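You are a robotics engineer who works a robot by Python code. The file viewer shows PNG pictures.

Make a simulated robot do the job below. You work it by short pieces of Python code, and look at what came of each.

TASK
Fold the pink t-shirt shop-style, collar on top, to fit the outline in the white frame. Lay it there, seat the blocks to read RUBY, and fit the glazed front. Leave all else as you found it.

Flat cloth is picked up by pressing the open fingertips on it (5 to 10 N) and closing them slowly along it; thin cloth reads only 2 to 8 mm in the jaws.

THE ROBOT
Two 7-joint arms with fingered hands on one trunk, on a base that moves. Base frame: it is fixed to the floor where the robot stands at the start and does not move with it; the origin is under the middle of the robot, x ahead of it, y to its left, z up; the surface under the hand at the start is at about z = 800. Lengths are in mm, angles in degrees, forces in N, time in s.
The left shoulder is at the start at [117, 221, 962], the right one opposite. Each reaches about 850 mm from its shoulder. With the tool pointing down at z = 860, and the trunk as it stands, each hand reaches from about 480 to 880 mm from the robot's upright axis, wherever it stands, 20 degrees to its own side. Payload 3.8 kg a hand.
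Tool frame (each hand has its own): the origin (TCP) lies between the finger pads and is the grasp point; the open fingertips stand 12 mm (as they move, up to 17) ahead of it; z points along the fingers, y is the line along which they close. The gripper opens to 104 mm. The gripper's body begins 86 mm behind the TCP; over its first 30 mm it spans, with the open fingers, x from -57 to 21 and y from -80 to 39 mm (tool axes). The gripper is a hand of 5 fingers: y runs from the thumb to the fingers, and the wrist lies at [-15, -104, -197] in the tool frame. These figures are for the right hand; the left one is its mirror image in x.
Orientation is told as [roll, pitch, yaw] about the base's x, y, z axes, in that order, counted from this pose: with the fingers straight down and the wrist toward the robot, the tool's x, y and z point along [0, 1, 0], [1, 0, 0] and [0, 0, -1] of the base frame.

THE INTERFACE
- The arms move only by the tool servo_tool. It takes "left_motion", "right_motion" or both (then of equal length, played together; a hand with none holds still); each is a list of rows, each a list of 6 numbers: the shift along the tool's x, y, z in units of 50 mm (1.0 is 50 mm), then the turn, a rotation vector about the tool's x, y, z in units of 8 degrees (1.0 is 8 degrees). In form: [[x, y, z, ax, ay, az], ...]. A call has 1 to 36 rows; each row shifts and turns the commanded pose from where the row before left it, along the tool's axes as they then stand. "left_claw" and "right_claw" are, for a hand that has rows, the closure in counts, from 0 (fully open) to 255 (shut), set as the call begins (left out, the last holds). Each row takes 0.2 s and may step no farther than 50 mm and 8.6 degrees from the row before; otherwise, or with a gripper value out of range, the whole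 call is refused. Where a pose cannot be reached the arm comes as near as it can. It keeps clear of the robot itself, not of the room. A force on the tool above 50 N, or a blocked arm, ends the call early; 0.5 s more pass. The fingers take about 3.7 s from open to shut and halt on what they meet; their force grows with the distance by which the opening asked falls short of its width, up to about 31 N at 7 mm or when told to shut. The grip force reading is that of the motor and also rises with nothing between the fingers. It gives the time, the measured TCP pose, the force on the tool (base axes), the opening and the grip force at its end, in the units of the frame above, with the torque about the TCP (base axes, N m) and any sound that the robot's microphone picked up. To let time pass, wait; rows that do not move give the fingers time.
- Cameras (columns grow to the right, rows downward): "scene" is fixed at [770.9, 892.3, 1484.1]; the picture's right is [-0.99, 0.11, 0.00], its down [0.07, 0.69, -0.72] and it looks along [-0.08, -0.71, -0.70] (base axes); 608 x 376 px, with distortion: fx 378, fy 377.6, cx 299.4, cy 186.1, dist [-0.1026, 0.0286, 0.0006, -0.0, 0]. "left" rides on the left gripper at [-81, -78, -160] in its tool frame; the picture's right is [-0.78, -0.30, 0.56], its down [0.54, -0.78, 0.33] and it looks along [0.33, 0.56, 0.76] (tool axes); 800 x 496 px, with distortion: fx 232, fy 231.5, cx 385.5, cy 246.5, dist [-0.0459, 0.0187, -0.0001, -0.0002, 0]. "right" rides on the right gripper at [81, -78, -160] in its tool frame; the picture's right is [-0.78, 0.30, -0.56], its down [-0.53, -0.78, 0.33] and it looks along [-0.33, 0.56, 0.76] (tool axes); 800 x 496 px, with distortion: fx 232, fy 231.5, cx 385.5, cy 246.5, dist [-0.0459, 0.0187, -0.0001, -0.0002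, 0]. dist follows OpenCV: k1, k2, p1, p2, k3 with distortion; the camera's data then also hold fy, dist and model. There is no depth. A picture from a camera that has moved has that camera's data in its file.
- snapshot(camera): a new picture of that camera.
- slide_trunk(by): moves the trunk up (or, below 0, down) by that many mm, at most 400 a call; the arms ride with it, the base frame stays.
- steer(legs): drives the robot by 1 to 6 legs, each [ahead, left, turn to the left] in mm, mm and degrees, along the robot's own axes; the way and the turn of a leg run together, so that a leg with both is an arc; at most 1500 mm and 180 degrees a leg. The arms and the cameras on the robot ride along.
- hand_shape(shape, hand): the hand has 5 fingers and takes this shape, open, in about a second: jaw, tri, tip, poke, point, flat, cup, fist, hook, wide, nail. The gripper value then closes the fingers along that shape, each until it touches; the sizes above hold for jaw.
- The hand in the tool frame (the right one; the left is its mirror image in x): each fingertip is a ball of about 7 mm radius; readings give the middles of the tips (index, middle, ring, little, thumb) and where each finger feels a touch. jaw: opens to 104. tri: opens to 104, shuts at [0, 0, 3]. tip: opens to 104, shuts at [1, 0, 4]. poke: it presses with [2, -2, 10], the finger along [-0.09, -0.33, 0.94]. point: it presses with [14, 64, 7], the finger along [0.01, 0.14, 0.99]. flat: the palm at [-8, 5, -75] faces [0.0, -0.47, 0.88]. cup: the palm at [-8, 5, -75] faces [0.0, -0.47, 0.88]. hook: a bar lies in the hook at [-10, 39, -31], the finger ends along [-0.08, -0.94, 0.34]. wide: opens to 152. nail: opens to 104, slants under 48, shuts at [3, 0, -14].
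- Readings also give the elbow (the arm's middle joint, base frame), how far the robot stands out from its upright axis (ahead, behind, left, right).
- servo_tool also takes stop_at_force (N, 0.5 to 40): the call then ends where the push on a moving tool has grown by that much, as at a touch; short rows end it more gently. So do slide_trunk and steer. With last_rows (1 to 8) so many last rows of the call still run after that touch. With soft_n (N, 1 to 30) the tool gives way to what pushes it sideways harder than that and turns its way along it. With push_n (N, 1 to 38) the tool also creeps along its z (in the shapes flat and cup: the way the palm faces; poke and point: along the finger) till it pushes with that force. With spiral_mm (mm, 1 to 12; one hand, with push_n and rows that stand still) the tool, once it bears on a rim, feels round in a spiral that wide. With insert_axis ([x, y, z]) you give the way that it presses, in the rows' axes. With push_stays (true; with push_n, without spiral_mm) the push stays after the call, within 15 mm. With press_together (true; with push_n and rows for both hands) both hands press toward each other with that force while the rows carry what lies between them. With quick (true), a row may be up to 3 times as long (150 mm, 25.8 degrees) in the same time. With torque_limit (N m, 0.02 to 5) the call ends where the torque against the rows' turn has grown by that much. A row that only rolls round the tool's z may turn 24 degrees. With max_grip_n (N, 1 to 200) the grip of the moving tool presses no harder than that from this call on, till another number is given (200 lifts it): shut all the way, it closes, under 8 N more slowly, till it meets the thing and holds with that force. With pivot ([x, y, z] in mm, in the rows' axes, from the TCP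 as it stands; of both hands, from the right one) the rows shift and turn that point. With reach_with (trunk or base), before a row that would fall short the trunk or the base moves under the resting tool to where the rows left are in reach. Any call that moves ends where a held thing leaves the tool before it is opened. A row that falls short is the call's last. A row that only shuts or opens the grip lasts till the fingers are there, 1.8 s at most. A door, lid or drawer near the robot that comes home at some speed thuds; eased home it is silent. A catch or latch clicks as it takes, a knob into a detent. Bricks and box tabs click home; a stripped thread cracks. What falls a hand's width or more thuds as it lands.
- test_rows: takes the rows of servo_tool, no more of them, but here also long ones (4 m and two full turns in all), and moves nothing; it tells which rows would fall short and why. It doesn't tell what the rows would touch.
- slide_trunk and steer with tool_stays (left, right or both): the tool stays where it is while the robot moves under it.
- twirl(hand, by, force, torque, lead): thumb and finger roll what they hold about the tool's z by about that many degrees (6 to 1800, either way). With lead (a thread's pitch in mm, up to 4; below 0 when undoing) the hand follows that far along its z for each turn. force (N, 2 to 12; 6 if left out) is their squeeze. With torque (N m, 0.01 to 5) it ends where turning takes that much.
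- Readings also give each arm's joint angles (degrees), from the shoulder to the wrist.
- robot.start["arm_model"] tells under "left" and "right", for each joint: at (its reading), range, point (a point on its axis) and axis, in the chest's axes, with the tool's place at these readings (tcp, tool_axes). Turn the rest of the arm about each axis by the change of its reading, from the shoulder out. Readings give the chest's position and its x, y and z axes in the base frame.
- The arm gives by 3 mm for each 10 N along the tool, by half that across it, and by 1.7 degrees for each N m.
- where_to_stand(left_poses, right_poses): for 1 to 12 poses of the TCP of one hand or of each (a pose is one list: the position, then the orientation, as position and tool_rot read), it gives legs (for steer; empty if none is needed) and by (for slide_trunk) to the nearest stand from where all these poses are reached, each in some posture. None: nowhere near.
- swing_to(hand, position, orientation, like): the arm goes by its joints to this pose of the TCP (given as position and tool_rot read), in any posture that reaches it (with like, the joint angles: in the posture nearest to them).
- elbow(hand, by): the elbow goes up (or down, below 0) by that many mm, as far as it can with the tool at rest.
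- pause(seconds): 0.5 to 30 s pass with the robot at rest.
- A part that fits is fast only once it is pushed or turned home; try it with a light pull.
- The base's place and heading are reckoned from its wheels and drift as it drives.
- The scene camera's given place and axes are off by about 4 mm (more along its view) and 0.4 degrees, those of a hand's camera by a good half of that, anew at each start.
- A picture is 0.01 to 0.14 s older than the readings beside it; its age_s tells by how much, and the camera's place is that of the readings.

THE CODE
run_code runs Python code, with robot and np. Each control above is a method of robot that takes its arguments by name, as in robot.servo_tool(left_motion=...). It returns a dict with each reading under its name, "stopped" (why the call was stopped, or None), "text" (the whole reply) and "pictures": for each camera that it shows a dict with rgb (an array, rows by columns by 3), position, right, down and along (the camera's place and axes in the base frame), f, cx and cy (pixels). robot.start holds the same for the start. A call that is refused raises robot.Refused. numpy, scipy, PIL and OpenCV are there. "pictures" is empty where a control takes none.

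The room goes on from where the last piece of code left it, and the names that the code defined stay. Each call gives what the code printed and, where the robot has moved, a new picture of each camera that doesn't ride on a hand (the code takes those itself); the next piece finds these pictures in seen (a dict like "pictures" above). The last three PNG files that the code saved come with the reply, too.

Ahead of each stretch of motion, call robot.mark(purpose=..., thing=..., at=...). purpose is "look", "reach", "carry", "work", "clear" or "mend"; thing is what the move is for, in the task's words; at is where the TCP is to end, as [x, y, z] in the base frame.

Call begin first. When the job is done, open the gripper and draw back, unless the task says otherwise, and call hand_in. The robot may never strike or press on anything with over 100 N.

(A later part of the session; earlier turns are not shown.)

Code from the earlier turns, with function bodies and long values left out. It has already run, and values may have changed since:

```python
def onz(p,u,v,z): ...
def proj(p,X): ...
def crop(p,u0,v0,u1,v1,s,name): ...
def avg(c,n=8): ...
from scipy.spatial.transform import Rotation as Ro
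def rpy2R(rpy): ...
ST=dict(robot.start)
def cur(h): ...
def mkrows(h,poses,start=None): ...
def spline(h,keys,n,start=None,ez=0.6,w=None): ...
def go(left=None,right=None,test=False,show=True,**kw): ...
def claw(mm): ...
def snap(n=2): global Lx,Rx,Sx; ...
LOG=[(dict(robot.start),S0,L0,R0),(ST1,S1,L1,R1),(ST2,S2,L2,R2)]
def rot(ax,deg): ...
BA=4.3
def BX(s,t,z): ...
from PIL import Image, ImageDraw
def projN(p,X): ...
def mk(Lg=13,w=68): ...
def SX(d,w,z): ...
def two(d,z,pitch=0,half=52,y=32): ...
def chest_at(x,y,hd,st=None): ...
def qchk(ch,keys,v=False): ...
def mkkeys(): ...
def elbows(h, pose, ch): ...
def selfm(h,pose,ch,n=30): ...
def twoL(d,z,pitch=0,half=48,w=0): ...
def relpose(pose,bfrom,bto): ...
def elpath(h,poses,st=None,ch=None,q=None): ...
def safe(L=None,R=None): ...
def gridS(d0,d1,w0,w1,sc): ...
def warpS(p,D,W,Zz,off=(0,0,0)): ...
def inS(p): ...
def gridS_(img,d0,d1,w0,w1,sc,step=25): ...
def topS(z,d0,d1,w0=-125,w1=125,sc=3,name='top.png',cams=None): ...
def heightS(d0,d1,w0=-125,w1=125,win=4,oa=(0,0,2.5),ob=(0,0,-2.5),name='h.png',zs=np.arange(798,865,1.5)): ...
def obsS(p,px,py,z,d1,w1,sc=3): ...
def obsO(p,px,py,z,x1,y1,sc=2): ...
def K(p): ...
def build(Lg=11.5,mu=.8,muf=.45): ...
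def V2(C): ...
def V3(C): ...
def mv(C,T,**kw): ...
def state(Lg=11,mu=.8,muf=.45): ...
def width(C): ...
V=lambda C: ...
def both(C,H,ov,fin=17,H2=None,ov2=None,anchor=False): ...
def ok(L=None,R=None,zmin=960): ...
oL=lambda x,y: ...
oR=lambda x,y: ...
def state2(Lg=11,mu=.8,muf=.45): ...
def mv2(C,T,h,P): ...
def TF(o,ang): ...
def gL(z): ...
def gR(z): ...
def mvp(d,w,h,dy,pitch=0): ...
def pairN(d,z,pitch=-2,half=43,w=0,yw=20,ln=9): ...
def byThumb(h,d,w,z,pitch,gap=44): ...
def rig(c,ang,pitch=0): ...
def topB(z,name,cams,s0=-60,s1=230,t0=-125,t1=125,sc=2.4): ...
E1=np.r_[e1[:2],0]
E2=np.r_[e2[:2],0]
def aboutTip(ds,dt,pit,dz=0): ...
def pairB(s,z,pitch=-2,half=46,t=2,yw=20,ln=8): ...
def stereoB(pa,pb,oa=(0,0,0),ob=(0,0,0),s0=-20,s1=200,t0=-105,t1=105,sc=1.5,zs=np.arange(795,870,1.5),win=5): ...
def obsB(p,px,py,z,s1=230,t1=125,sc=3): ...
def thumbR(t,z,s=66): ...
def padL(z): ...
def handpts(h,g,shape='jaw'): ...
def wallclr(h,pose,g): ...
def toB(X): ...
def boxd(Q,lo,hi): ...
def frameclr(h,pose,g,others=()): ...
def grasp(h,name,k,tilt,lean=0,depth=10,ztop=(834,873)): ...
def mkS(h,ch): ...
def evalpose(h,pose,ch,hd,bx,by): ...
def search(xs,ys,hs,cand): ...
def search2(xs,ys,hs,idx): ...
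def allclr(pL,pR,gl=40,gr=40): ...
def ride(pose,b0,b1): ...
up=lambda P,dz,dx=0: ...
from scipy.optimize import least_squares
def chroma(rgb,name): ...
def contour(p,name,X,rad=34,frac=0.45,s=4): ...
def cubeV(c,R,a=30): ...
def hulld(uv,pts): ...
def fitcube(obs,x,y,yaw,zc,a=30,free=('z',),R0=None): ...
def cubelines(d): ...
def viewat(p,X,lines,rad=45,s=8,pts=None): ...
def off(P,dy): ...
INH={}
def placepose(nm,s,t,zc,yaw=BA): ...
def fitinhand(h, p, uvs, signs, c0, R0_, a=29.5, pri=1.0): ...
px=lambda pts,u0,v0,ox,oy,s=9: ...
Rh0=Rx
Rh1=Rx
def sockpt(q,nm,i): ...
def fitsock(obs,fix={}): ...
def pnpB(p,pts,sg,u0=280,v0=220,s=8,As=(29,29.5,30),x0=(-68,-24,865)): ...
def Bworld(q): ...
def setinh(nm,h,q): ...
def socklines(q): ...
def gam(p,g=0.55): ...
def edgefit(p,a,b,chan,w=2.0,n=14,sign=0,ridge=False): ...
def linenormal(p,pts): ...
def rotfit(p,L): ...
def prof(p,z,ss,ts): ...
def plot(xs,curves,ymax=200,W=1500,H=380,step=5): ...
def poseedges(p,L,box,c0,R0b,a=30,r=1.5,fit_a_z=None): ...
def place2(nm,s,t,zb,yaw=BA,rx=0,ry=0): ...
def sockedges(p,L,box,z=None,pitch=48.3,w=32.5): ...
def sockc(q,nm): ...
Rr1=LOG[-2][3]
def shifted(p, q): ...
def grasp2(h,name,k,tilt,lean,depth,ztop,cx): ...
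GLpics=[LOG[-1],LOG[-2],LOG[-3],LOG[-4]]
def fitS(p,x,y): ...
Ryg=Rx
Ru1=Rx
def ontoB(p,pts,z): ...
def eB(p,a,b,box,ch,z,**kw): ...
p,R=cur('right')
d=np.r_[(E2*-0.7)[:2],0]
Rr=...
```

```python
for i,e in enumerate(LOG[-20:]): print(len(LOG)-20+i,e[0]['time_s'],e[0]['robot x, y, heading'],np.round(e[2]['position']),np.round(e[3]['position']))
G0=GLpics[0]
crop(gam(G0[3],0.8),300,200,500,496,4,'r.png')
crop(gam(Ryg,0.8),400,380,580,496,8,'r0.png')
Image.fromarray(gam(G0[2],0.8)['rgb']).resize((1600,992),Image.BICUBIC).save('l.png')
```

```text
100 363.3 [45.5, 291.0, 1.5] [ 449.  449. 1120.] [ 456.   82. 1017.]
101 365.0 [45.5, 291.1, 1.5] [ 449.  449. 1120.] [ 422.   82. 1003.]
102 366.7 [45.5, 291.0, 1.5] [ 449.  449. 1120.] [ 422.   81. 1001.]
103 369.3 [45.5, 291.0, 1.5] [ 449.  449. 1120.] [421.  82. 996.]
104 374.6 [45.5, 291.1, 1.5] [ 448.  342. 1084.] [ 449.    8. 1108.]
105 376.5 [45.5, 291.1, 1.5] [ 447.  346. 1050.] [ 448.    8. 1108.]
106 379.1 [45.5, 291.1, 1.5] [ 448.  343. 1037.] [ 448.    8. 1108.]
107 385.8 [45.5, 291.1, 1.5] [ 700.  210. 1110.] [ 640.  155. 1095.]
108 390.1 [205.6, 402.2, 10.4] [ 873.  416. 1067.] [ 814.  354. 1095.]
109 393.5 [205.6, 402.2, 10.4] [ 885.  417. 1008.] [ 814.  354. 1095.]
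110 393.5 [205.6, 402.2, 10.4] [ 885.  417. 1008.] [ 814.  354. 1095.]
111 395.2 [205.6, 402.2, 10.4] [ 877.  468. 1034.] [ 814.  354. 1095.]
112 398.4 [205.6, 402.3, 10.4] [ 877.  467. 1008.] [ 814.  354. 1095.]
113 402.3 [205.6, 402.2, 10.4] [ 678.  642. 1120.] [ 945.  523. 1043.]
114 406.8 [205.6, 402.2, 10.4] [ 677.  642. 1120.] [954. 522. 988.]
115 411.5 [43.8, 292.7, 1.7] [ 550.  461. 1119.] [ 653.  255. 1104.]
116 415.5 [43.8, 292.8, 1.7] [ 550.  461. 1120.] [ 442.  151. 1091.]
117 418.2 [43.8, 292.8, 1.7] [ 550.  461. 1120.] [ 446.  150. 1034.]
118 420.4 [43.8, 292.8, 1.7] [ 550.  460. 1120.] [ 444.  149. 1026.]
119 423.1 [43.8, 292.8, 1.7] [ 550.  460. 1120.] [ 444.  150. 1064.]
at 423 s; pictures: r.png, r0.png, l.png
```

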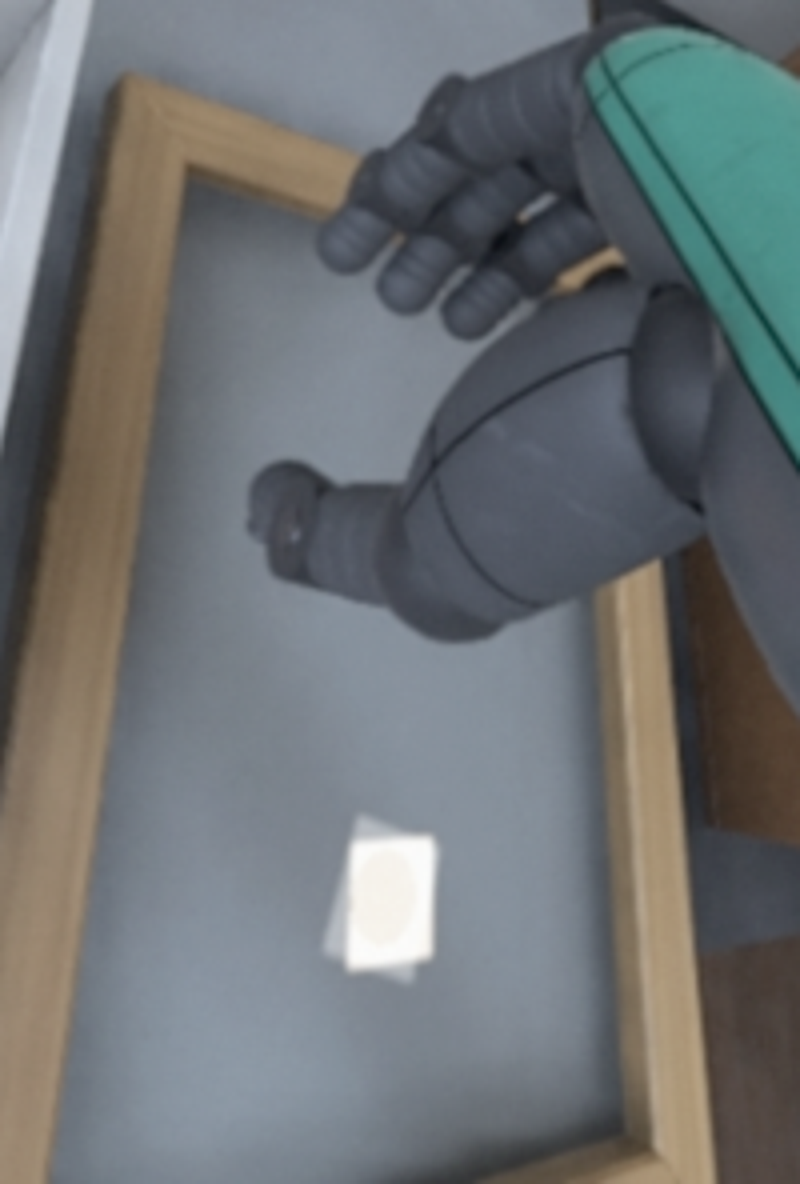

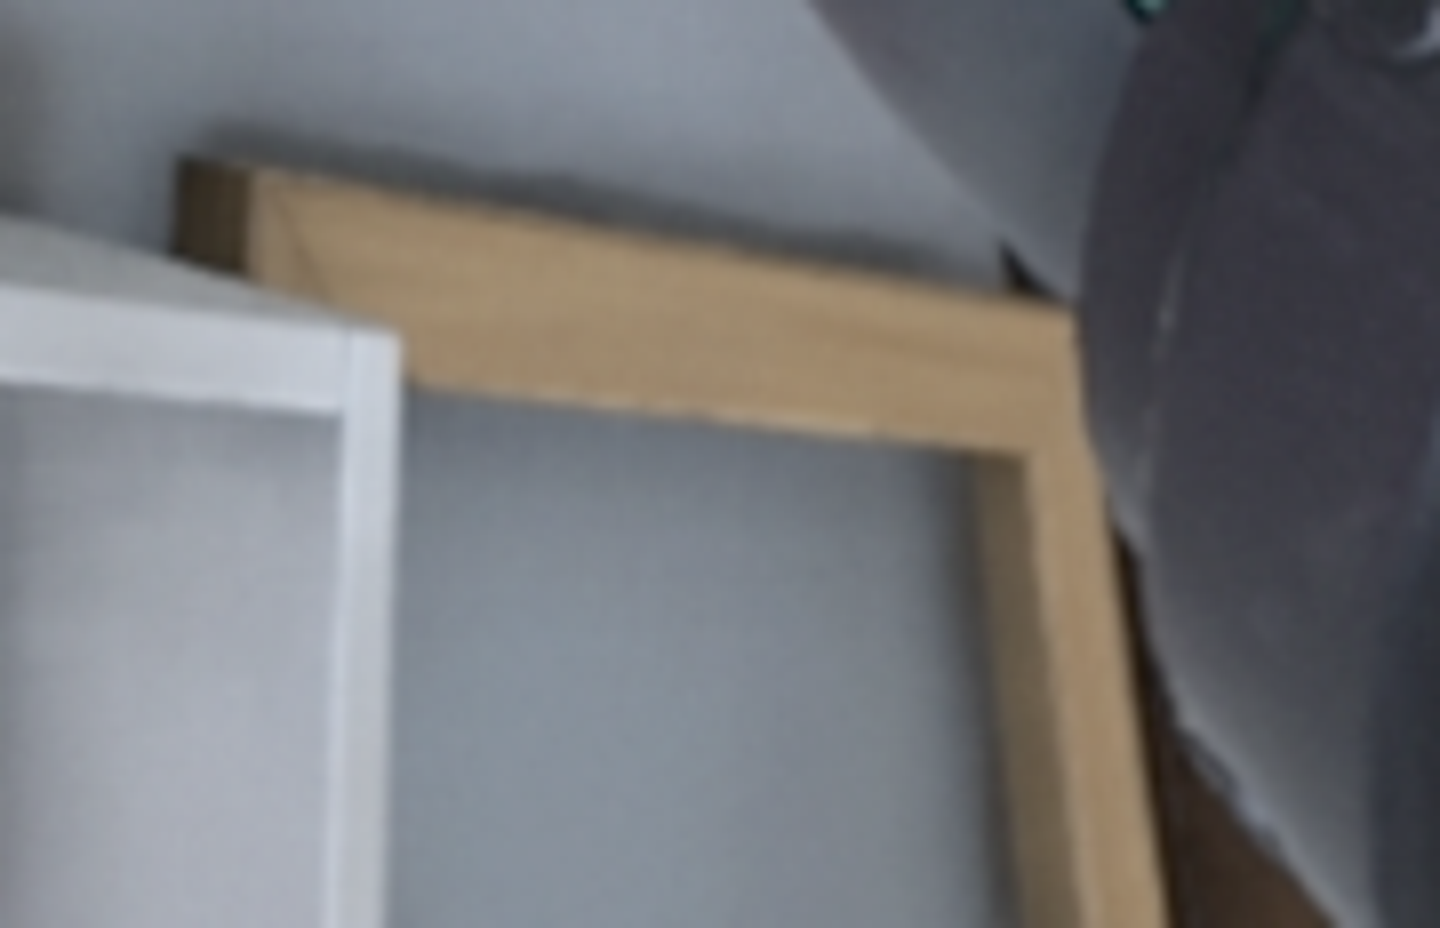

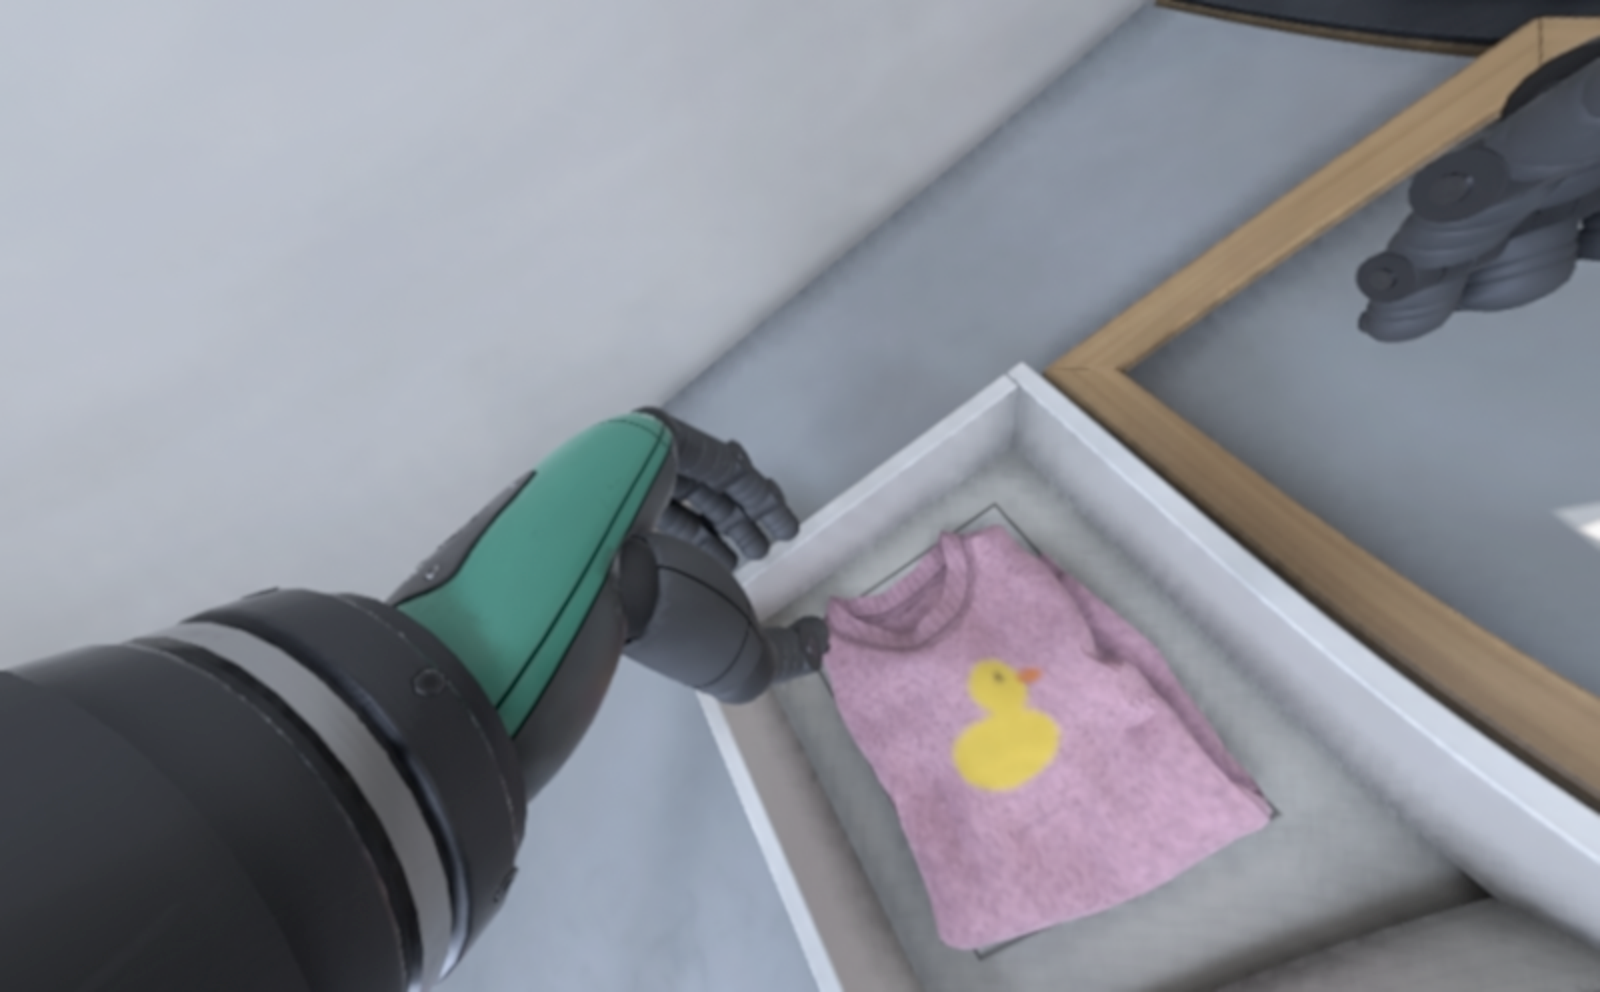

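```python
def vheight(p,top,bot,zt=None,zb=None):
    if zb is not None:
        B_=onz(p,*bot,zb); o=least_squares(lambda z:proj(p,np.array([[B_[0],B_[1],z[0]]]))[0]-top,[zb+15]); return B_.round(1),o.x.round(1),o.fun.round(1)
    T_=onz(p,*top,zt); o=least_squares(lambda z:proj(p,np.array([[T_[0],T_[1],z[0]]]))[0]-bot,[zt-15]); return T_.round(1),o.x.round(1),o.fun.round(1)
a_,b_,c_,d_=px([(250,172),(178,158),(1030,457),(965,452)],400,380,0,0,8)
print(vheight(Ryg,a_,b_,zb=798)); print(vheight(Ryg,c_,d_,zt=818))
a_,b_=px([(657,1160),(622,1135)],300,200,0,0,4); print(vheight(G0[3],a_,b_,zt=818))
H2=lambda pts:px(pts,0,0,0,0,2)
obsG=[(Rr1,{'NL':(478,626),'nl':(533,675),'FR':(986,937),'fr':(946,908)}),
      (G0[3],{'FL':(664,436),'fl':(694,483),'nr':(928,980)}),
      (G0[2],{'fl':(1121,370),'FR':(1540,18)}),
      (Rh0,{'NL':(379,865)}),(Rh1,{})]
SG={'NL':(-1,1,0),'FL':(1,1,0),'FR':(1,-1,0),'NR':(-1,-1,0),'nl':(-1,1,1),'fl':(1,1,1),'fr':(1,-1,1),'nr':(-1,-1,1)}
def gpt(q,k):
    x,y,z,a,L_,W_,w=q; i,j,inn=SG[k]; return np.array([x,y,z])+rot([0,0,1],a)@[i*(L_/2-inn*w),j*(W_/2-inn*w),0]
def fitG(obs,q0=(657,-62,818,3.5,355,266,29),zfix=None):
    def f(q):
        return np.concatenate([(proj(p,np.array([gpt(q,k) for k in c]))-H2(list(c.values()))).ravel() for p,c in obs if c]+([[10*(q[2]-zfix)]] if zfix else []))
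    o=least_squares(f,q0); print(o.x.round(1),o.fun.round(1)); return o.x
qG=fitG(obsG)
obsW=[(Rr1,{'NL':(545,205),'NR':(531,543),'FL':(872,345)}),(G0[3],{'FR':(648,388)}),(G0[2],{'FR':(1022,361),'fr':(1018,387)}),(Rh0,{'NR':(493,808),'NL':(725,397),'nr':(540,782)})]
qW=fitG(obsW,(640,217,880,4.3,328,238,10))
print({k:gpt(qG,k).round(1).tolist() for k in ('NL','FL','FR','NR')})
```

```text
(array([819.,  83., 798.]), array([816.4]), array([-0.1,  0.4]))
(array([ 807.1, -158.3,  818. ]), array([804.6]), array([ 0.5, -1.7]))
(array([ 506.4, -175.5,  818. ]), array([802.6]), array([-0.5,  0.8]))
[653.9 -57.  822.9   3.6 349.6 258.4  26.8] [-0.3 -1.2 -0.5 -1.4  0.5  0.   5.5  0.4  2.  -1.8  1.8 -2.7 -0.6 -4.   1.7  1.   2.   4.6 -2.1 -1.3]
[638.5 219.  878.4   4.6 324.6 238.1  10.4] [-0.   0.6  2.5  1.6 -1.2 -0.8  2.  -2.2  0.1  0.6  0.9  0.4 -0.7 -1.8 -0.8 -0.1 -0.4 -0.3]
{'NL': [471.4, 61.1, 822.9], 'FL': [820.3, 82.8, 822.9], 'FR': [836.4, -175.0, 822.9], 'NR': [487.5, -196.8, 822.9]}
at 423 s; pictures: none, as the robot has not moved
```

```python
def frontposes(cx,cy,z,a,assign,offL=0,offR=0,yl=0,yr=0,tl=0,tr=0):
    Q=rot([0,0,1],a); sL,sR=assign
    L=(np.array([cx,cy,z])+Q@[sL*161,offL,0],rpy2R([0,0,a+yl])@rot([1,0,0],tl)); R=(np.array([cx,cy,z])+Q@[sR*161,offR,0],rpy2R([0,0,a+yr])@rot([1,0,0],tr)); return L,R
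res=[]
import itertools,time
t0=time.time()
for assign in ((1,-1),(-1,1)):
  for o in (0,50):
    for bx0,by0,hd in itertools.product((20,70),(20,80,140),(-10,4,18)):
        ch=chest_at(bx0,by0,hd); m=[]
        for cx,cy,z,a in ((654,-57,815,3.6),(639,219,893,4.4)):
            L,R=frontposes(cx,cy,z,a,assign,o,-o)
            m+=[evalpose('left',L,ch,hd,bx0,by0)[0],evalpose('right',R,ch,hd,bx0,by0)[0]]
            if min(m)<-5: break
        res.append((min(m),assign,o,bx0,by0,hd,np.round(m).tolist()))
res.sort(key=lambda r:-r[0]); print(time.time()-t0)
for r_ in res[:14]: print(r_)
```

```text
3.0661706924438477
(np.float64(16.35496171256979), (-1, 1), 50, 20, 20, 18, [21.0, 45.0, 16.0, 25.0])
(np.float64(11.673235826313402), (1, -1), 50, 20, 20, -10, [12.0, 12.0, 38.0, 15.0])
(np.float64(9.732964431637992), (-1, 1), 50, 20, 80, 18, [10.0, 45.0, 18.0, 40.0])
(np.float64(9.455273686623997), (1, -1), 50, 20, 80, -10, [14.0, 9.0, 37.0, 27.0])
(np.float64(9.223264438272224), (-1, 1), 50, 20, 140, 4, [15.0, 45.0, 9.0, 21.0])
(np.float64(8.498656670979074), (-1, 1), 0, 70, 20, 18, [12.0, 44.0, 8.0, 29.0])
(np.float64(8.225181586215228), (-1, 1), 50, 70, 80, 18, [10.0, 43.0, 8.0, 37.0])
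(np.float64(6.989793365837823), (1, -1), 0, 20, 80, -10, [7.0, 10.0, 36.0, 17.0])
(np.float64(6.786382549513974), (-1, 1), 50, 70, 20, 18, [22.0, 43.0, 7.0, 37.0])
(np.float64(5.279860035471405), (1, -1), 0, 70, 20, -10, [15.0, 5.0, 34.0, 5.0])
(np.float64(5.074535719572676), (1, -1), 0, 20, 20, -10, [13.0, 15.0, 21.0, 5.0])
(np.float64(4.469019931911859), (-1, 1), 0, 70, 140, 4, [4.0, 45.0, 7.0, 26.0])
(np.float64(2.497383097596771), (1, -1), 50, 20, 140, -10, [2.0, 10.0, 36.0, 29.0])
(np.float64(1.9250583705596114), (1, -1), 50, 70, 20, -10, [14.0, 2.0, 36.0, 15.0])
at 423 s; pictures: none, as the robot has not moved
```

```python
crop(gam(Lx,0.7),355,255,435,325,14,'l.png')
SK={'R':(-67,75),'U':(-67,26.5),'B':(-67,-21.7),'Y':(-67,-70)}
pY=place2('Y',-68,-70.5,842,BA-0.45); hY=up(pY,62)
oR=(np.array([725,25,950.]),rpy2R([0,0,72]))
p,R=cur('right'); pl,Rl=cur('left')
Rr=spline('right',[(p+[15,-12,28],R),oR],13,w=[1,5])+[oR]*5
Lr=[cur('left')]*2+spline('left',[up(pY,80),hY],16,w=[8,1])
print(ok(Lr,Rr),min(allclr(a,b,25,33) for a,b in zip(Lr,Rr)),[round(frameclr('left',pY,g,'B'),1) for g in (25,32)]); _=go(Lr,Rr,test=True)
E,Qs,e=elpath('left',Lr); print(E[::3].round(),Qs[-1].round())
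print(robot.test_rows(left_motion=mkrows('left',Lr+[up(pY,30),pY]))['text'])
```

```text
left err 0.0 lowest elbow [ 354.  725. 1024.] max y 725.0 end [ 414.  498. 1104.] q end [143.   1. -87.  90.  90. -88.  96.] max q4 101.0
right err 0.0 lowest elbow [ 391. -124.  961.] max y -98.0 end [ 403.  -98. 1022.] q end [128.  43. -79.  51. 117. -93. -55.] max q4 110.0
hands 76
True 50.927369901720425 [np.float64(-2.7), np.float64(0.8)]
every row is in reach
left fingertips at the last pose, as now bent (base frame): [[546.0, 130.0, 925.0], [545.0, 146.0, 923.0], [539.0, 163.0, 924.0], [540.0, 180.0, 935.0], [506.0, 133.0, 930.0]]
right fingertips at the last pose, as now bent (base frame): [[727.0, 49.0, 945.0], [743.0, 44.0, 946.0], [759.0, 39.0, 949.0], [774.0, 37.0, 961.0], [718.0, 2.0, 947.0]]
left_motion max step 40.5 4.3
right_motion max step 35.6 2.8
[[ 354.  725. 1024.]
 [ 365.  713. 1031.]
 [ 396.  660. 1055.]
 [ 417.  578. 1084.]
 [ 416.  516. 1102.]
 [ 411.  497. 1109.]] [143.   1. -87.  90.  90. -88.  96.]
left hand would fall short: row 11, 12, 13, 14, 20 (row 11: the arm would meet the other arm; short by 5.0 mm and 1.0 degrees; another posture of the arm reaches the last pose; with reach_with the robot looks for a place from which the rows are in reach)
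left fingertips at the last pose, as now bent (base frame): [[546.0, 130.0, 863.0], [545.0, 146.0, 861.0], [539.0, 163.0, 862.0], [540.0, 180.0, 873.0], [506.0, 133.0, 868.0]]
at 423 s; pictures: scene, l.png
```

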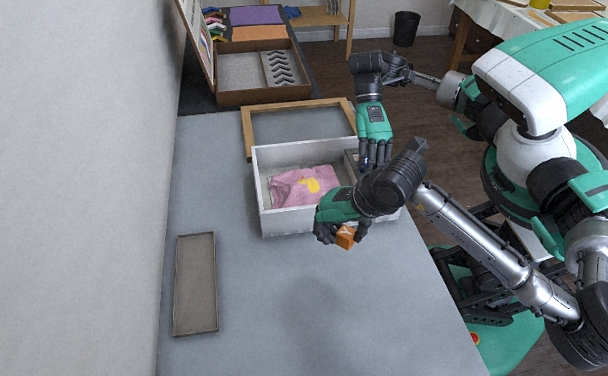

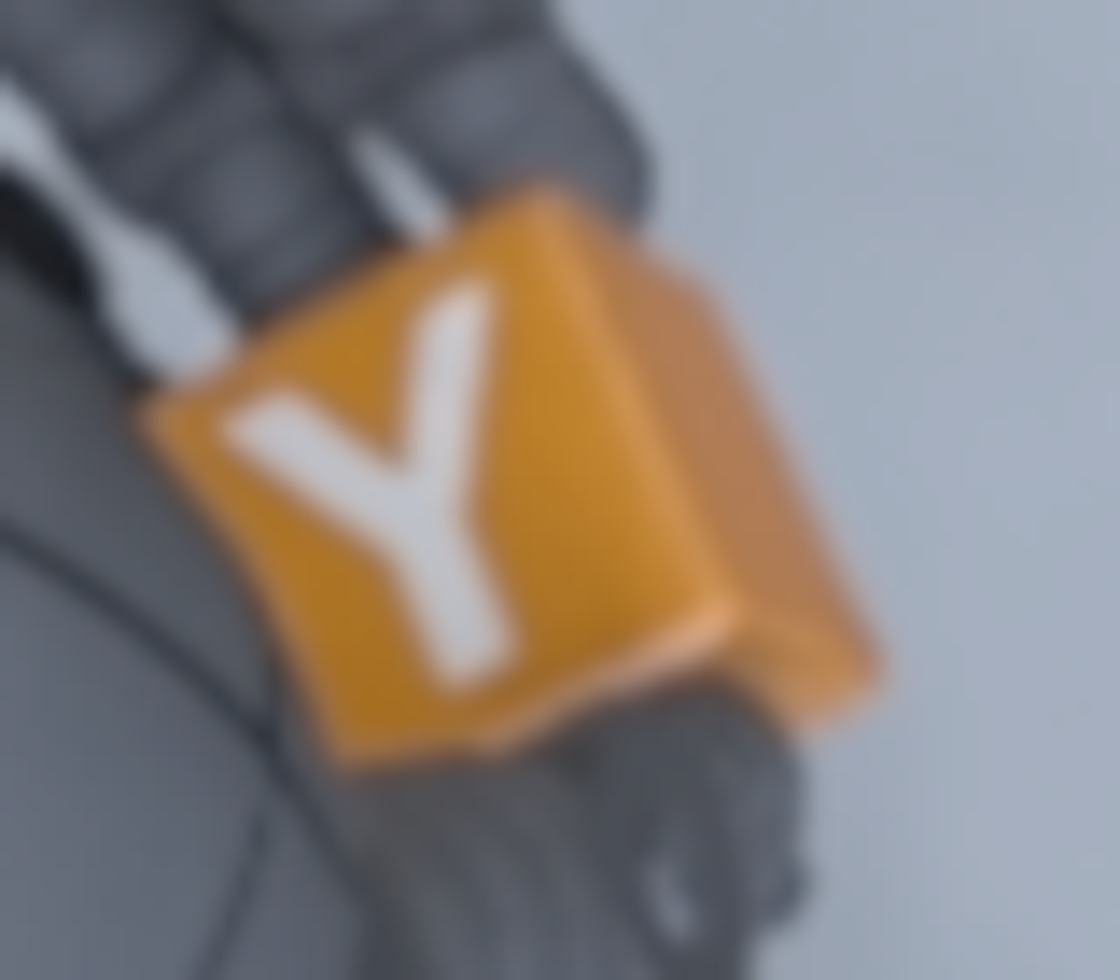

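```python
Ly0=avg('left',30); pl,Rl=cur('left')
LY=[(1,(1,0,1),(190,385),(505,197),'rb',{}),(2,(1,-1,0),(590,205),(700,280),'rb',{}),(0,(0,-1,-1),(725,320),(875,630),'rb',{}),(1,(-1,0,-1),(822,727),(862,702),'rb',{}),(0,None,(590,270),(715,555),'l',dict(ridge=True,w=1.5)),(1,None,(620,672),(715,618),'l',dict(ridge=True,w=1.5)),(0,None,(397,580),(433,660),'l',dict(w=1.3)),(0,None,(472,545),(510,630),'l',dict(w=1.3))]
c,Rb=poseedges(Ly0,LY,(355,255,14),pl+Rl@INH['Y'][0],Rl@INH['Y'][1]); print(Rl.T@(c-pl), Ro.from_matrix((Rl@INH['Y'][1]).T@Rb).as_rotvec(degrees=True).round(1))
def tipsB(h,pose): return toB(pose[0]+np.array(ST[h+'_fingertips'])@pose[1].T).round(1)
for rx in (0,6,8,10):
    pY=place2('Y',-68,-70.3,842+15*np.sin(np.radians(rx)),BA-0.45,rx=rx); print(rx,pY[0].round(1),tipsB('left',pY).tolist(),round(frameclr('left',pY,32),1))
pY=place2('Y',-68,-70.3,844,BA-0.45,rx=8); hY=up(pY,55)
Lr=[cur('left')]*2+spline('left',[up(pY,78),hY],16,w=[8,1])
print(ok(Lr,Rr),min(allclr(a,b,25,33) for a,b in zip(Lr,Rr)))
print(robot.test_rows(left_motion=mkrows('left',Lr+[up(pY,30),pY]),right_motion=mkrows('right',Rr+[oR]*2))['text'])
```

```text
c [ 66.4 252.4 933.8] rot [  2.8   1.3 -46.4] [] res [-0.03  0.01  0.02 -0.03  0.03  0.03  0.06 -0.01 -0.02  0.05 -0.04  0.  ] sd [0.07, 0.02, 0.03, 0.01, 0.01, 0.05, 0.0, 0.01]
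[ 5.06849714 -0.06140119 10.26209837] [-0.1  2.7  1.5]
0 [527.5 135.6 868.8] [[-50.0, -80.7, 863.6], [-49.9, -63.9, 860.3], [-54.2, -46.2, 861.9], [-52.3, -29.9, 873.2], [-89.3, -73.3, 868.3]] 4.7
6 [527.7 132.8 869.8] [[-50.0, -82.9, 864.0], [-49.9, -65.8, 862.5], [-54.2, -48.4, 865.9], [-52.3, -33.4, 878.8], [-89.3, -76.0, 869.4]] 5.0
8 [527.7 131.9 870.1] [[-50.0, -83.6, 864.0], [-49.9, -66.5, 863.1], [-54.2, -49.2, 867.1], [-52.3, -34.7, 880.6], [-89.3, -76.9, 869.7]] 5.1
10 [527.8 131.  870.4] [[-50.1, -84.3, 864.1], [-49.9, -67.2, 863.8], [-54.2, -50.1, 868.4], [-52.4, -36.0, 882.4], [-89.3, -77.8, 870.0]] 5.2
left err 0.0 lowest elbow [ 354.  725. 1024.] max y 725.0 end [ 404.  465. 1112.] q end [145.  -6. -90.  83.  93. -92.  91.] max q4 100.0
right err 0.0 lowest elbow [ 391. -124.  961.] max y -98.0 end [ 403.  -98. 1022.] q end [128.  43. -79.  51. 117. -93. -55.] max q4 110.0
hands 74
True 46.99535596953565
every row is in reach
left fingertips at the last pose, as now bent (base frame): [[546.0, 127.0, 863.0], [545.0, 144.0, 863.0], [539.0, 160.0, 867.0], [540.0, 176.0, 880.0], [506.0, 130.0, 869.0]]
right fingertips at the last pose, as now bent (base frame): [[727.0, 49.0, 945.0], [743.0, 44.0, 946.0], [759.0, 39.0, 949.0], [774.0, 37.0, 961.0], [718.0, 2.0, 947.0]]
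at 423 s; pictures: scene
```

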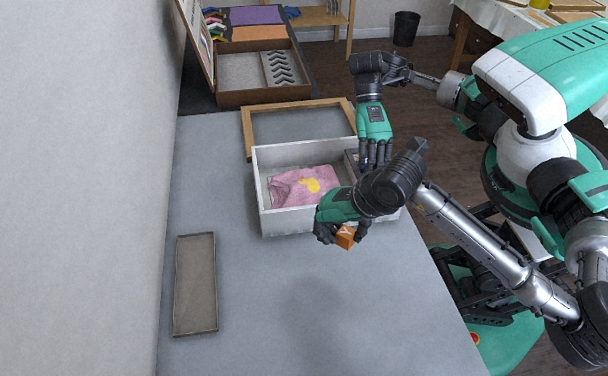

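```python
INH['Y']=(np.array([5.1,0.5,10.5]),INH['Y'][1]@Ro.from_rotvec(np.radians([0,2.0,1.0])).as_matrix())
pY=place2('Y',-68,-70.3,844,BA-0.45,rx=8,ry=1.5); hY=up(pY,52)
Lr=[cur('left')]*2+spline('left',[up(pY,78),hY],16,w=[8,1])
if ok(Lr,Rr):
    robot.mark(purpose='carry',thing='block Y',at=hY[0].round().tolist())
    go(Lr,Rr,right_claw=claw(46))
snap(24); Ly1=Lx; Ry1=Rx
crop(gam(Lx,0.7),350,200,490,380,7,'l.png'); u,v=projN(Rx,BX(-68,-50,865)); print(int(u)-60,int(v)-60); crop(gam(Rx,0.7),int(u)-60,int(v)-60,int(u)+60,int(v)+60,8,'r.png')
```

```text
left err 0.0 lowest elbow [ 354.  725. 1024.] max y 725.0 end [ 406.  467. 1110.] q end [145.  -5. -90.  83.  92. -91.  90.] max q4 100.0
right err 0.0 lowest elbow [ 391. -124.  961.] max y -98.0 end [ 403.  -98. 1022.] q end [128.  43. -79.  51. 117. -93. -55.] max q4 110.0
hands 74
t 427.0 stopped: None
  left [529.4, 131.8, 921.1] [0.1, 6.9, 3.8] F [-0.5, -0.3, -0.5] gap 24.8 gf 18.9 el [401.0, 467.1, 1118.1] q [147.1, -5.3, -91.9, 83.3, 94.4, -89.2, 90.1]
  right [726.0, 25.7, 949.2] [0.2, 0.1, 72.3] F [-0.9, 0.5, 0.2] gap 45.5 gf 0.0 el [413.8, -90.1, 999.9] q [120.1, 40.8, -62.2, 49.9, 105.4, -98.7, -53.5]
 extra {'left_touch': [[-6.1, 15.5, 4.1], [10.9, 14.1, 3.4], None, None, [0.1, -15.7, 2.6]], "left joints allow a turn about the tool's z of": [150.0, -40.0], "right joints allow a turn about the tool's z of": [170.0, -20.0], 'stops so far': 1}
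106 70
at 427 s; pictures: scene, l.png, r.png
```

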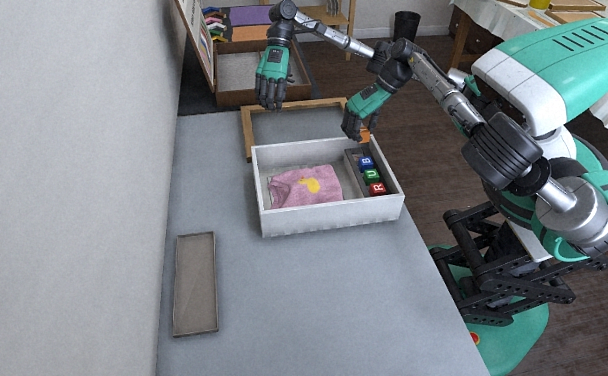

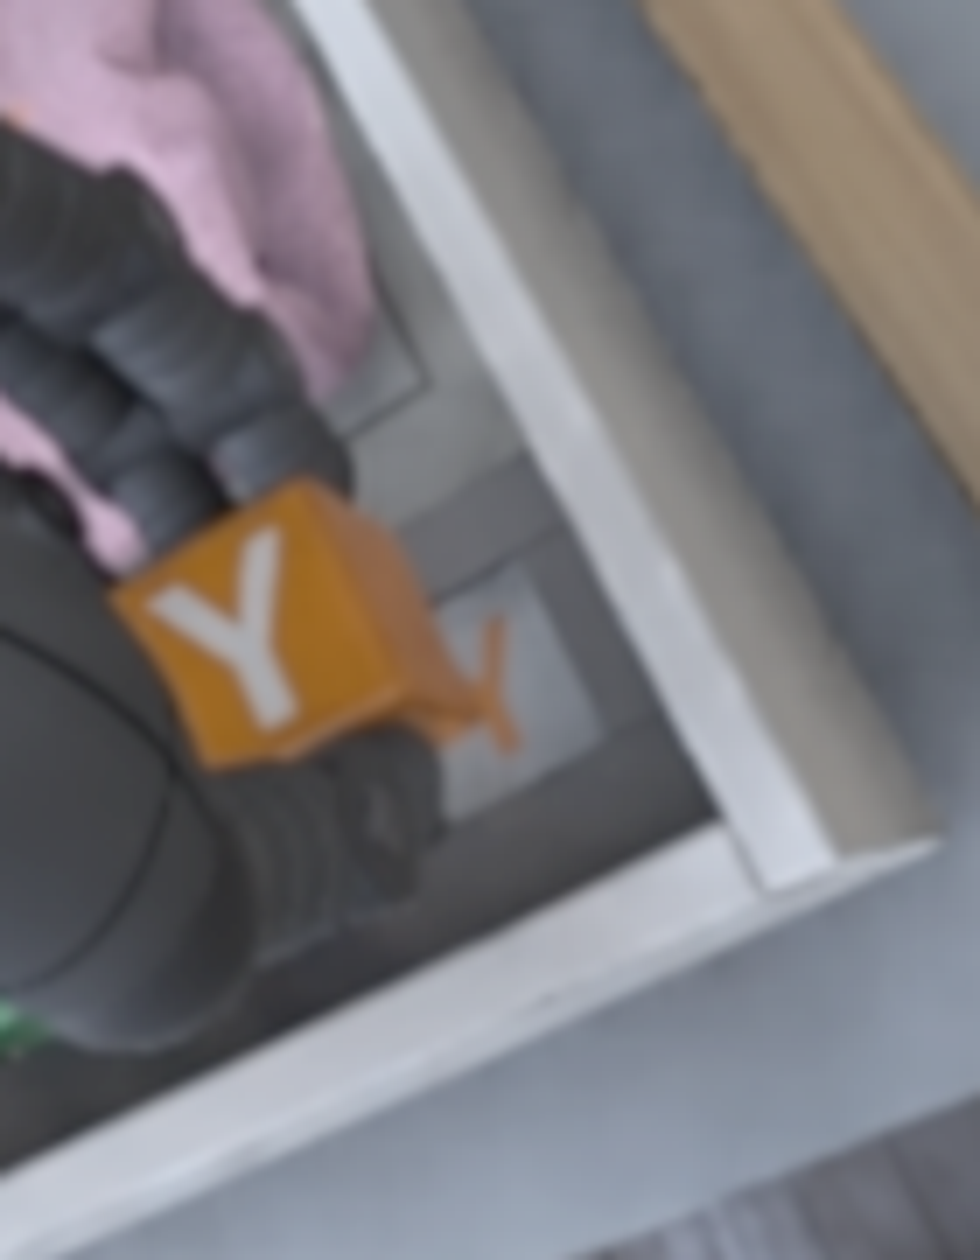

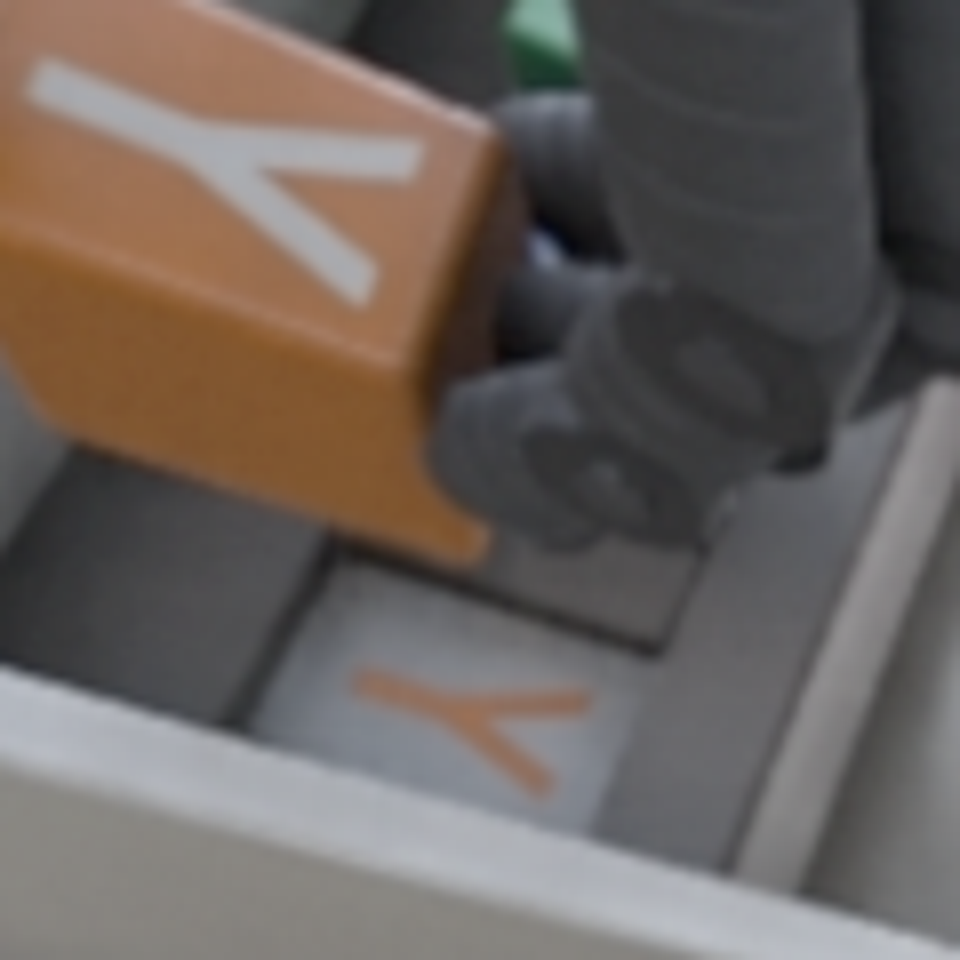

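```python
qYl=sockedges(Ly1,[('near','Y',(462,817),(592,747),'l'),('lo','Y',(532,583),(598,716),'l')],(350,200,7),z=844); print(sockc(qYl,'Y'))
fitsock([(Ly1,{('Y',3):(607,738),('Y',2):(520,553)},350,200,7)],{2:844,3:48.3,4:32.5})
cYr={('Y',1):(668,645),('Y',0):(330,530)}
qYr=fitsock([(Ry1,cYr,106,70,8)],{2:845,3:48.3,4:32.5}); print(sockc(qYr,'Y'))
print('far',eB(Ry1,(652,678),(598,820),(106,70,8),'l',845)); print(ontoB(Ry1,px([(668,645),(330,530),(220,722),(500,583)],106,70,0,0,8),845).round(1))
def shiftedY(p,cY):
    d=BX(-68,-72,847)-BX(*cY); o=dict(p); o['position']=np.array(p['position'])+d; return o
def jointpnp(obs,x0,a=29.0):
    def f(q):
        R=Ro.from_rotvec(np.radians(q[3:])).as_matrix(); out=[]
        for p,c,box in obs:
            V_=q[:3]+(np.array(list(c.keys()),float)*a/2)@R.T; out.append((proj(p,np.array([BX(*v) for v in V_]))-px(list(c.values()),box[0],box[1],0,0,box[2])).ravel())
        return np.concatenate(out)
    o=least_squares(f,x0); R=Ro.from_rotvec(np.radians(o.x[3:])).as_matrix(); print(o.x.round(1),o.fun.round(1),'bottom centre',(o.x[:3]-R@[0,0,15]).round(1)); return o.x
cYl=sockc(qYl,'Y'); cYr_=sockc(qYr,'Y')
oL={(1,-1,1):(305,475),(-1,-1,1):(408,685),(1,-1,-1):(392,535),(-1,-1,-1):(485,715),(1,1,1):(108,595)}
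oR_={(-1,-1,-1):(55,425),(1,-1,-1):(477,572),(1,-1,1):(410,372),(1,1,1):(505,135)}
q=jointpnp([(shiftedY(Ly1,cYl),oL,(350,200,7)),(shiftedY(Ry1,cYr_),oR_,(106,70,8))],[-68,-72,910,8,0,0])
```

```text
[-65.42   4.26 844.    48.3   32.5   -0.4 ] rms 0.1 [-0.0, 0.0]
[-65.92836971 -68.19208483 844.        ]
[-63.27   3.85 844.    48.3   32.5   -1.86] rms 0.17
[-68.46   7.63 845.    48.3   32.5   -0.73] rms 0.2
[-69.39065566 -64.81895348 845.        ]
far ([[-51.7, -54.8], [-52.9, -77.9]], array([-52.87, -66.44]))
[[-52.7 -48.8 845. ]
 [-85.6 -48.3 845. ]
 [-86.  -79.4 845. ]
 [-70.  -47.8 845. ]]
[-69.3 -76.7 911.9   6.8   1.3   1.9] [-0.3 -0.  -0.2  0.5 -0.3 -1.2  0.2  0.4  0.4  0.  -0.1  0.2 -0.2 -1.   0.2  0.7 -0.2  0.2] bottom centre [-69.7 -74.9 897. ]
at 427 s; pictures: none, as the robot has not moved
```

```python
p,R=cur('left'); d=np.r_[(E1*1.7+E2*3.2)[:2],0]; Rn=rot([0,0,1],-1.8)@R
P1=(p+d+[0,0,-45],Rn)
Lr=spline('left',[up(P1,22),P1],6,w=[1,1.2])
robot.mark(purpose='carry',thing='block Y',at=P1[0].round().tolist())
go(Lr,None,stop_at_force=4)
snap(24); Ly2=Lx; Ry2=Rx
crop(gam(Lx,0.6),355,245,455,345,11,'l.png'); crop(gam(Rx,0.6),106,90,226,210,9,'r.png')
```

```text
t 429.4 stopped: None
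  left [531.1, 135.3, 875.9] [0.2, 6.9, 2.2] F [-0.3, -0.1, -0.6] gap 24.4 gf 18.0 el [416.9, 474.1, 1091.8] q [140.8, -3.9, -92.9, 88.3, 88.1, -87.6, 92.6]
  right [725.8, 25.7, 949.3] [0.2, 0.1, 72.3] F [-0.9, 0.3, 0.1] gap 45.5 gf 0.0 el [414.0, -89.9, 1000.9] q [120.0, 40.8, -62.3, 49.9, 105.4, -98.7, -53.6]
 extra {'left_touch': [[-6.4, 14.0, 4.0], [10.7, 14.5, 4.0], None, None, [0.2, -16.1, 1.5]], "left joints allow a turn about the tool's z of": [160.0, -50.0], 'stops so far': 1}
at 429 s; pictures: scene, l.png, r.png
```

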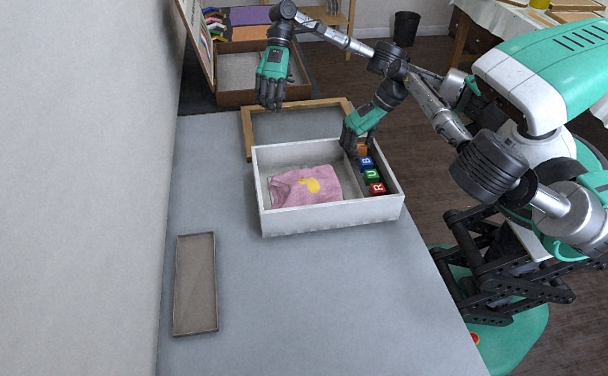

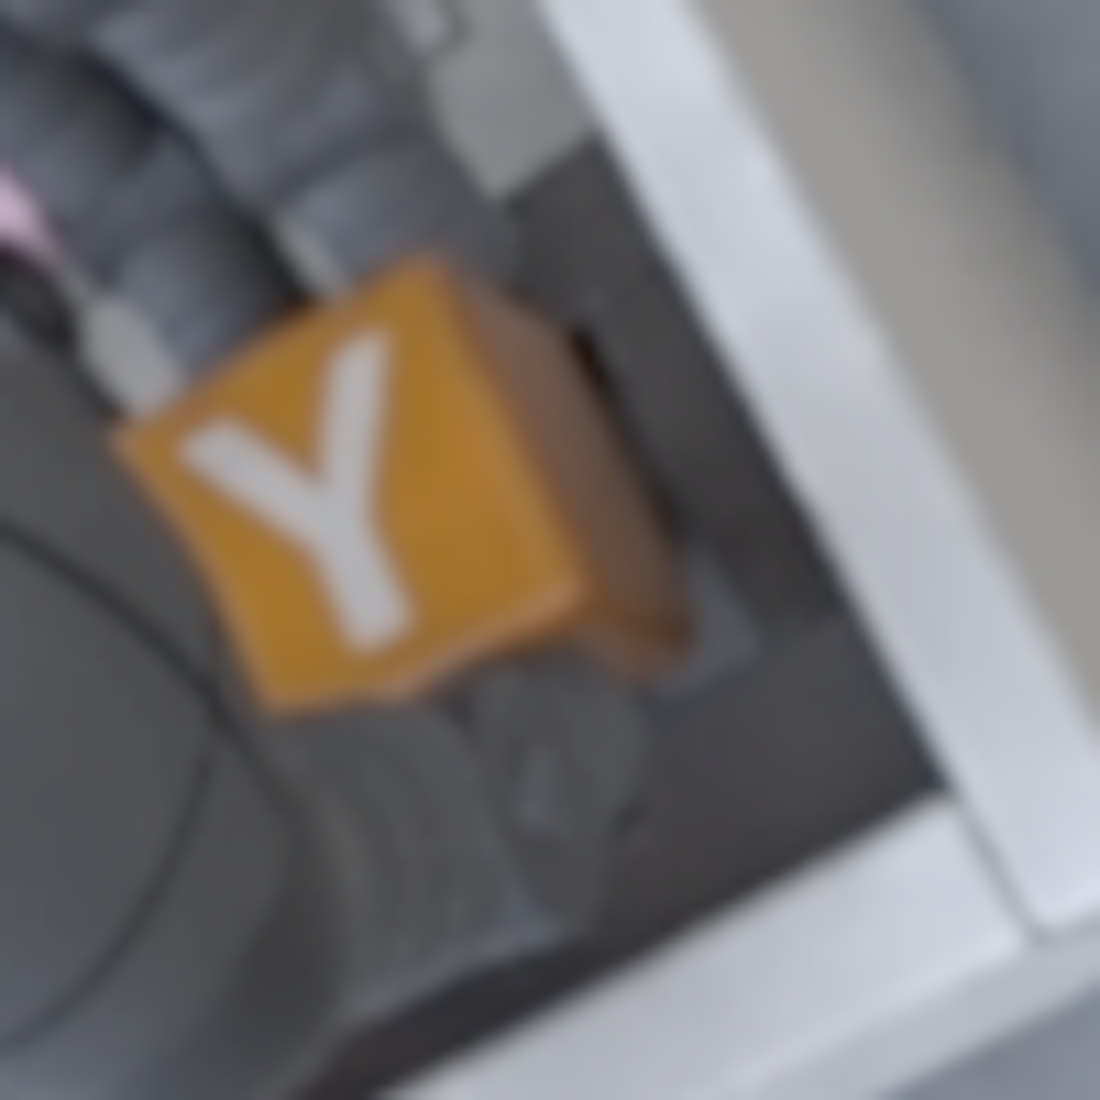

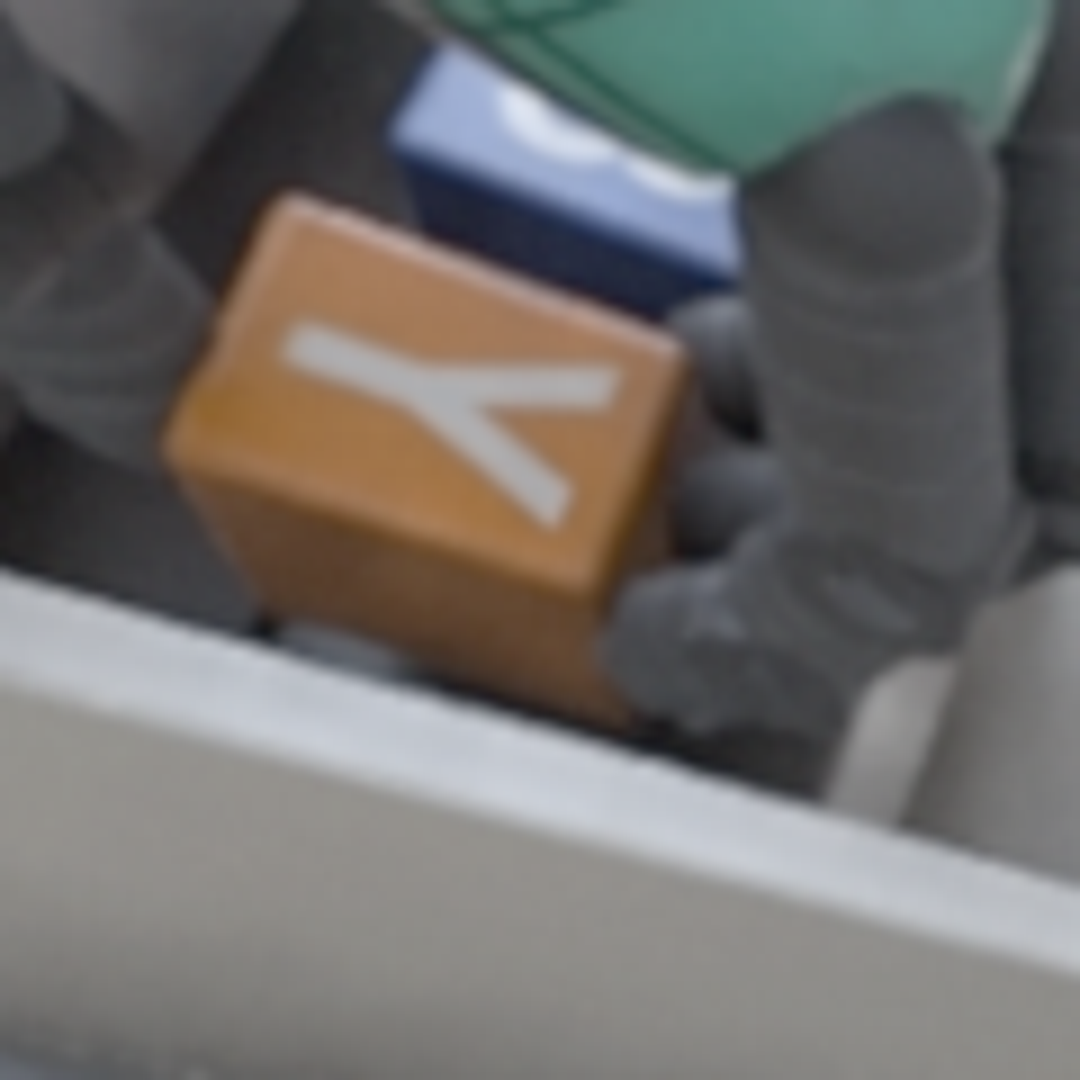

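```python
cn=ontoB(Ly2,px([(762,641)],355,245,0,0,11),844)[0]; print(cn, cYl-[16.35,16.15,0])
print(eB(Ly2,(712,562),(752,625),(355,245,11),'l',844,w=1.3),eB(Ly2,(668,692),(745,655),(355,245,11),'l',844,w=1.2))
cYl2=cn+[16.35,16.15,0]
oL={(1,-1,1):(428,250),(-1,-1,1):(580,600),(1,-1,-1):(562,325),(-1,-1,-1):(700,630),(1,1,1):(105,435)}
oR_={(-1,-1,-1):(270,615),(1,-1,-1):(627,728),(1,-1,1):(590,590),(1,1,1):(690,345),(-1,1,1):(290,188),(-1,-1,1):(158,450)}
print(ontoB(Ry2,px([(255,625)],106,90,0,0,9),845), np.array(Ry2['position'])-Ry1['position'])
for cc in (cYl2,cYl):
    q=jointpnp([(shiftedY(Ly2,cc),oL,(355,245,11)),(shiftedY(Ry2,cYr_),oR_,(106,90,9))],[-68,-72,866,8,0,0])
```

```text
[-81.53625724 -84.15823185 844.        ] [-82.27836971 -84.34208483 844.        ]
([[-73.8, -83.7], [-80.0, -83.9]], array([-76.94, -83.7 ])) ([[-81.8, -74.8], [-82.1, -82.3]], array([-81.96, -78.56]))
[[-85.83400369 -78.22036921 845.        ]] [-0.1  0.   0. ]
[-67.5 -73.3 867.1   7.3   0.7  -1.1] [-0.1 -0.1  0.3 -0.9 -0.2  0.3  0.5  0.4  1.3 -0.4  0.  -0.7  1.  -0.7 -0.6 -1.  -0.5  0.5 -0.   0.9  0.5 -1. ] bottom centre [-67.7 -71.4 852.2]
[-67.2 -73.6 867.9   7.3   0.7  -1.1] [ 0.1 -0.2  0.6 -0.8  0.   0.3  0.9  0.5  1.4 -0.4  0.1 -0.8  1.2 -0.8 -0.4 -1.1 -0.3  0.2  0.   0.7  0.6 -1.2] bottom centre [-67.3 -71.7 853. ]
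at 429 s; pictures: none, as the robot has not moved
```

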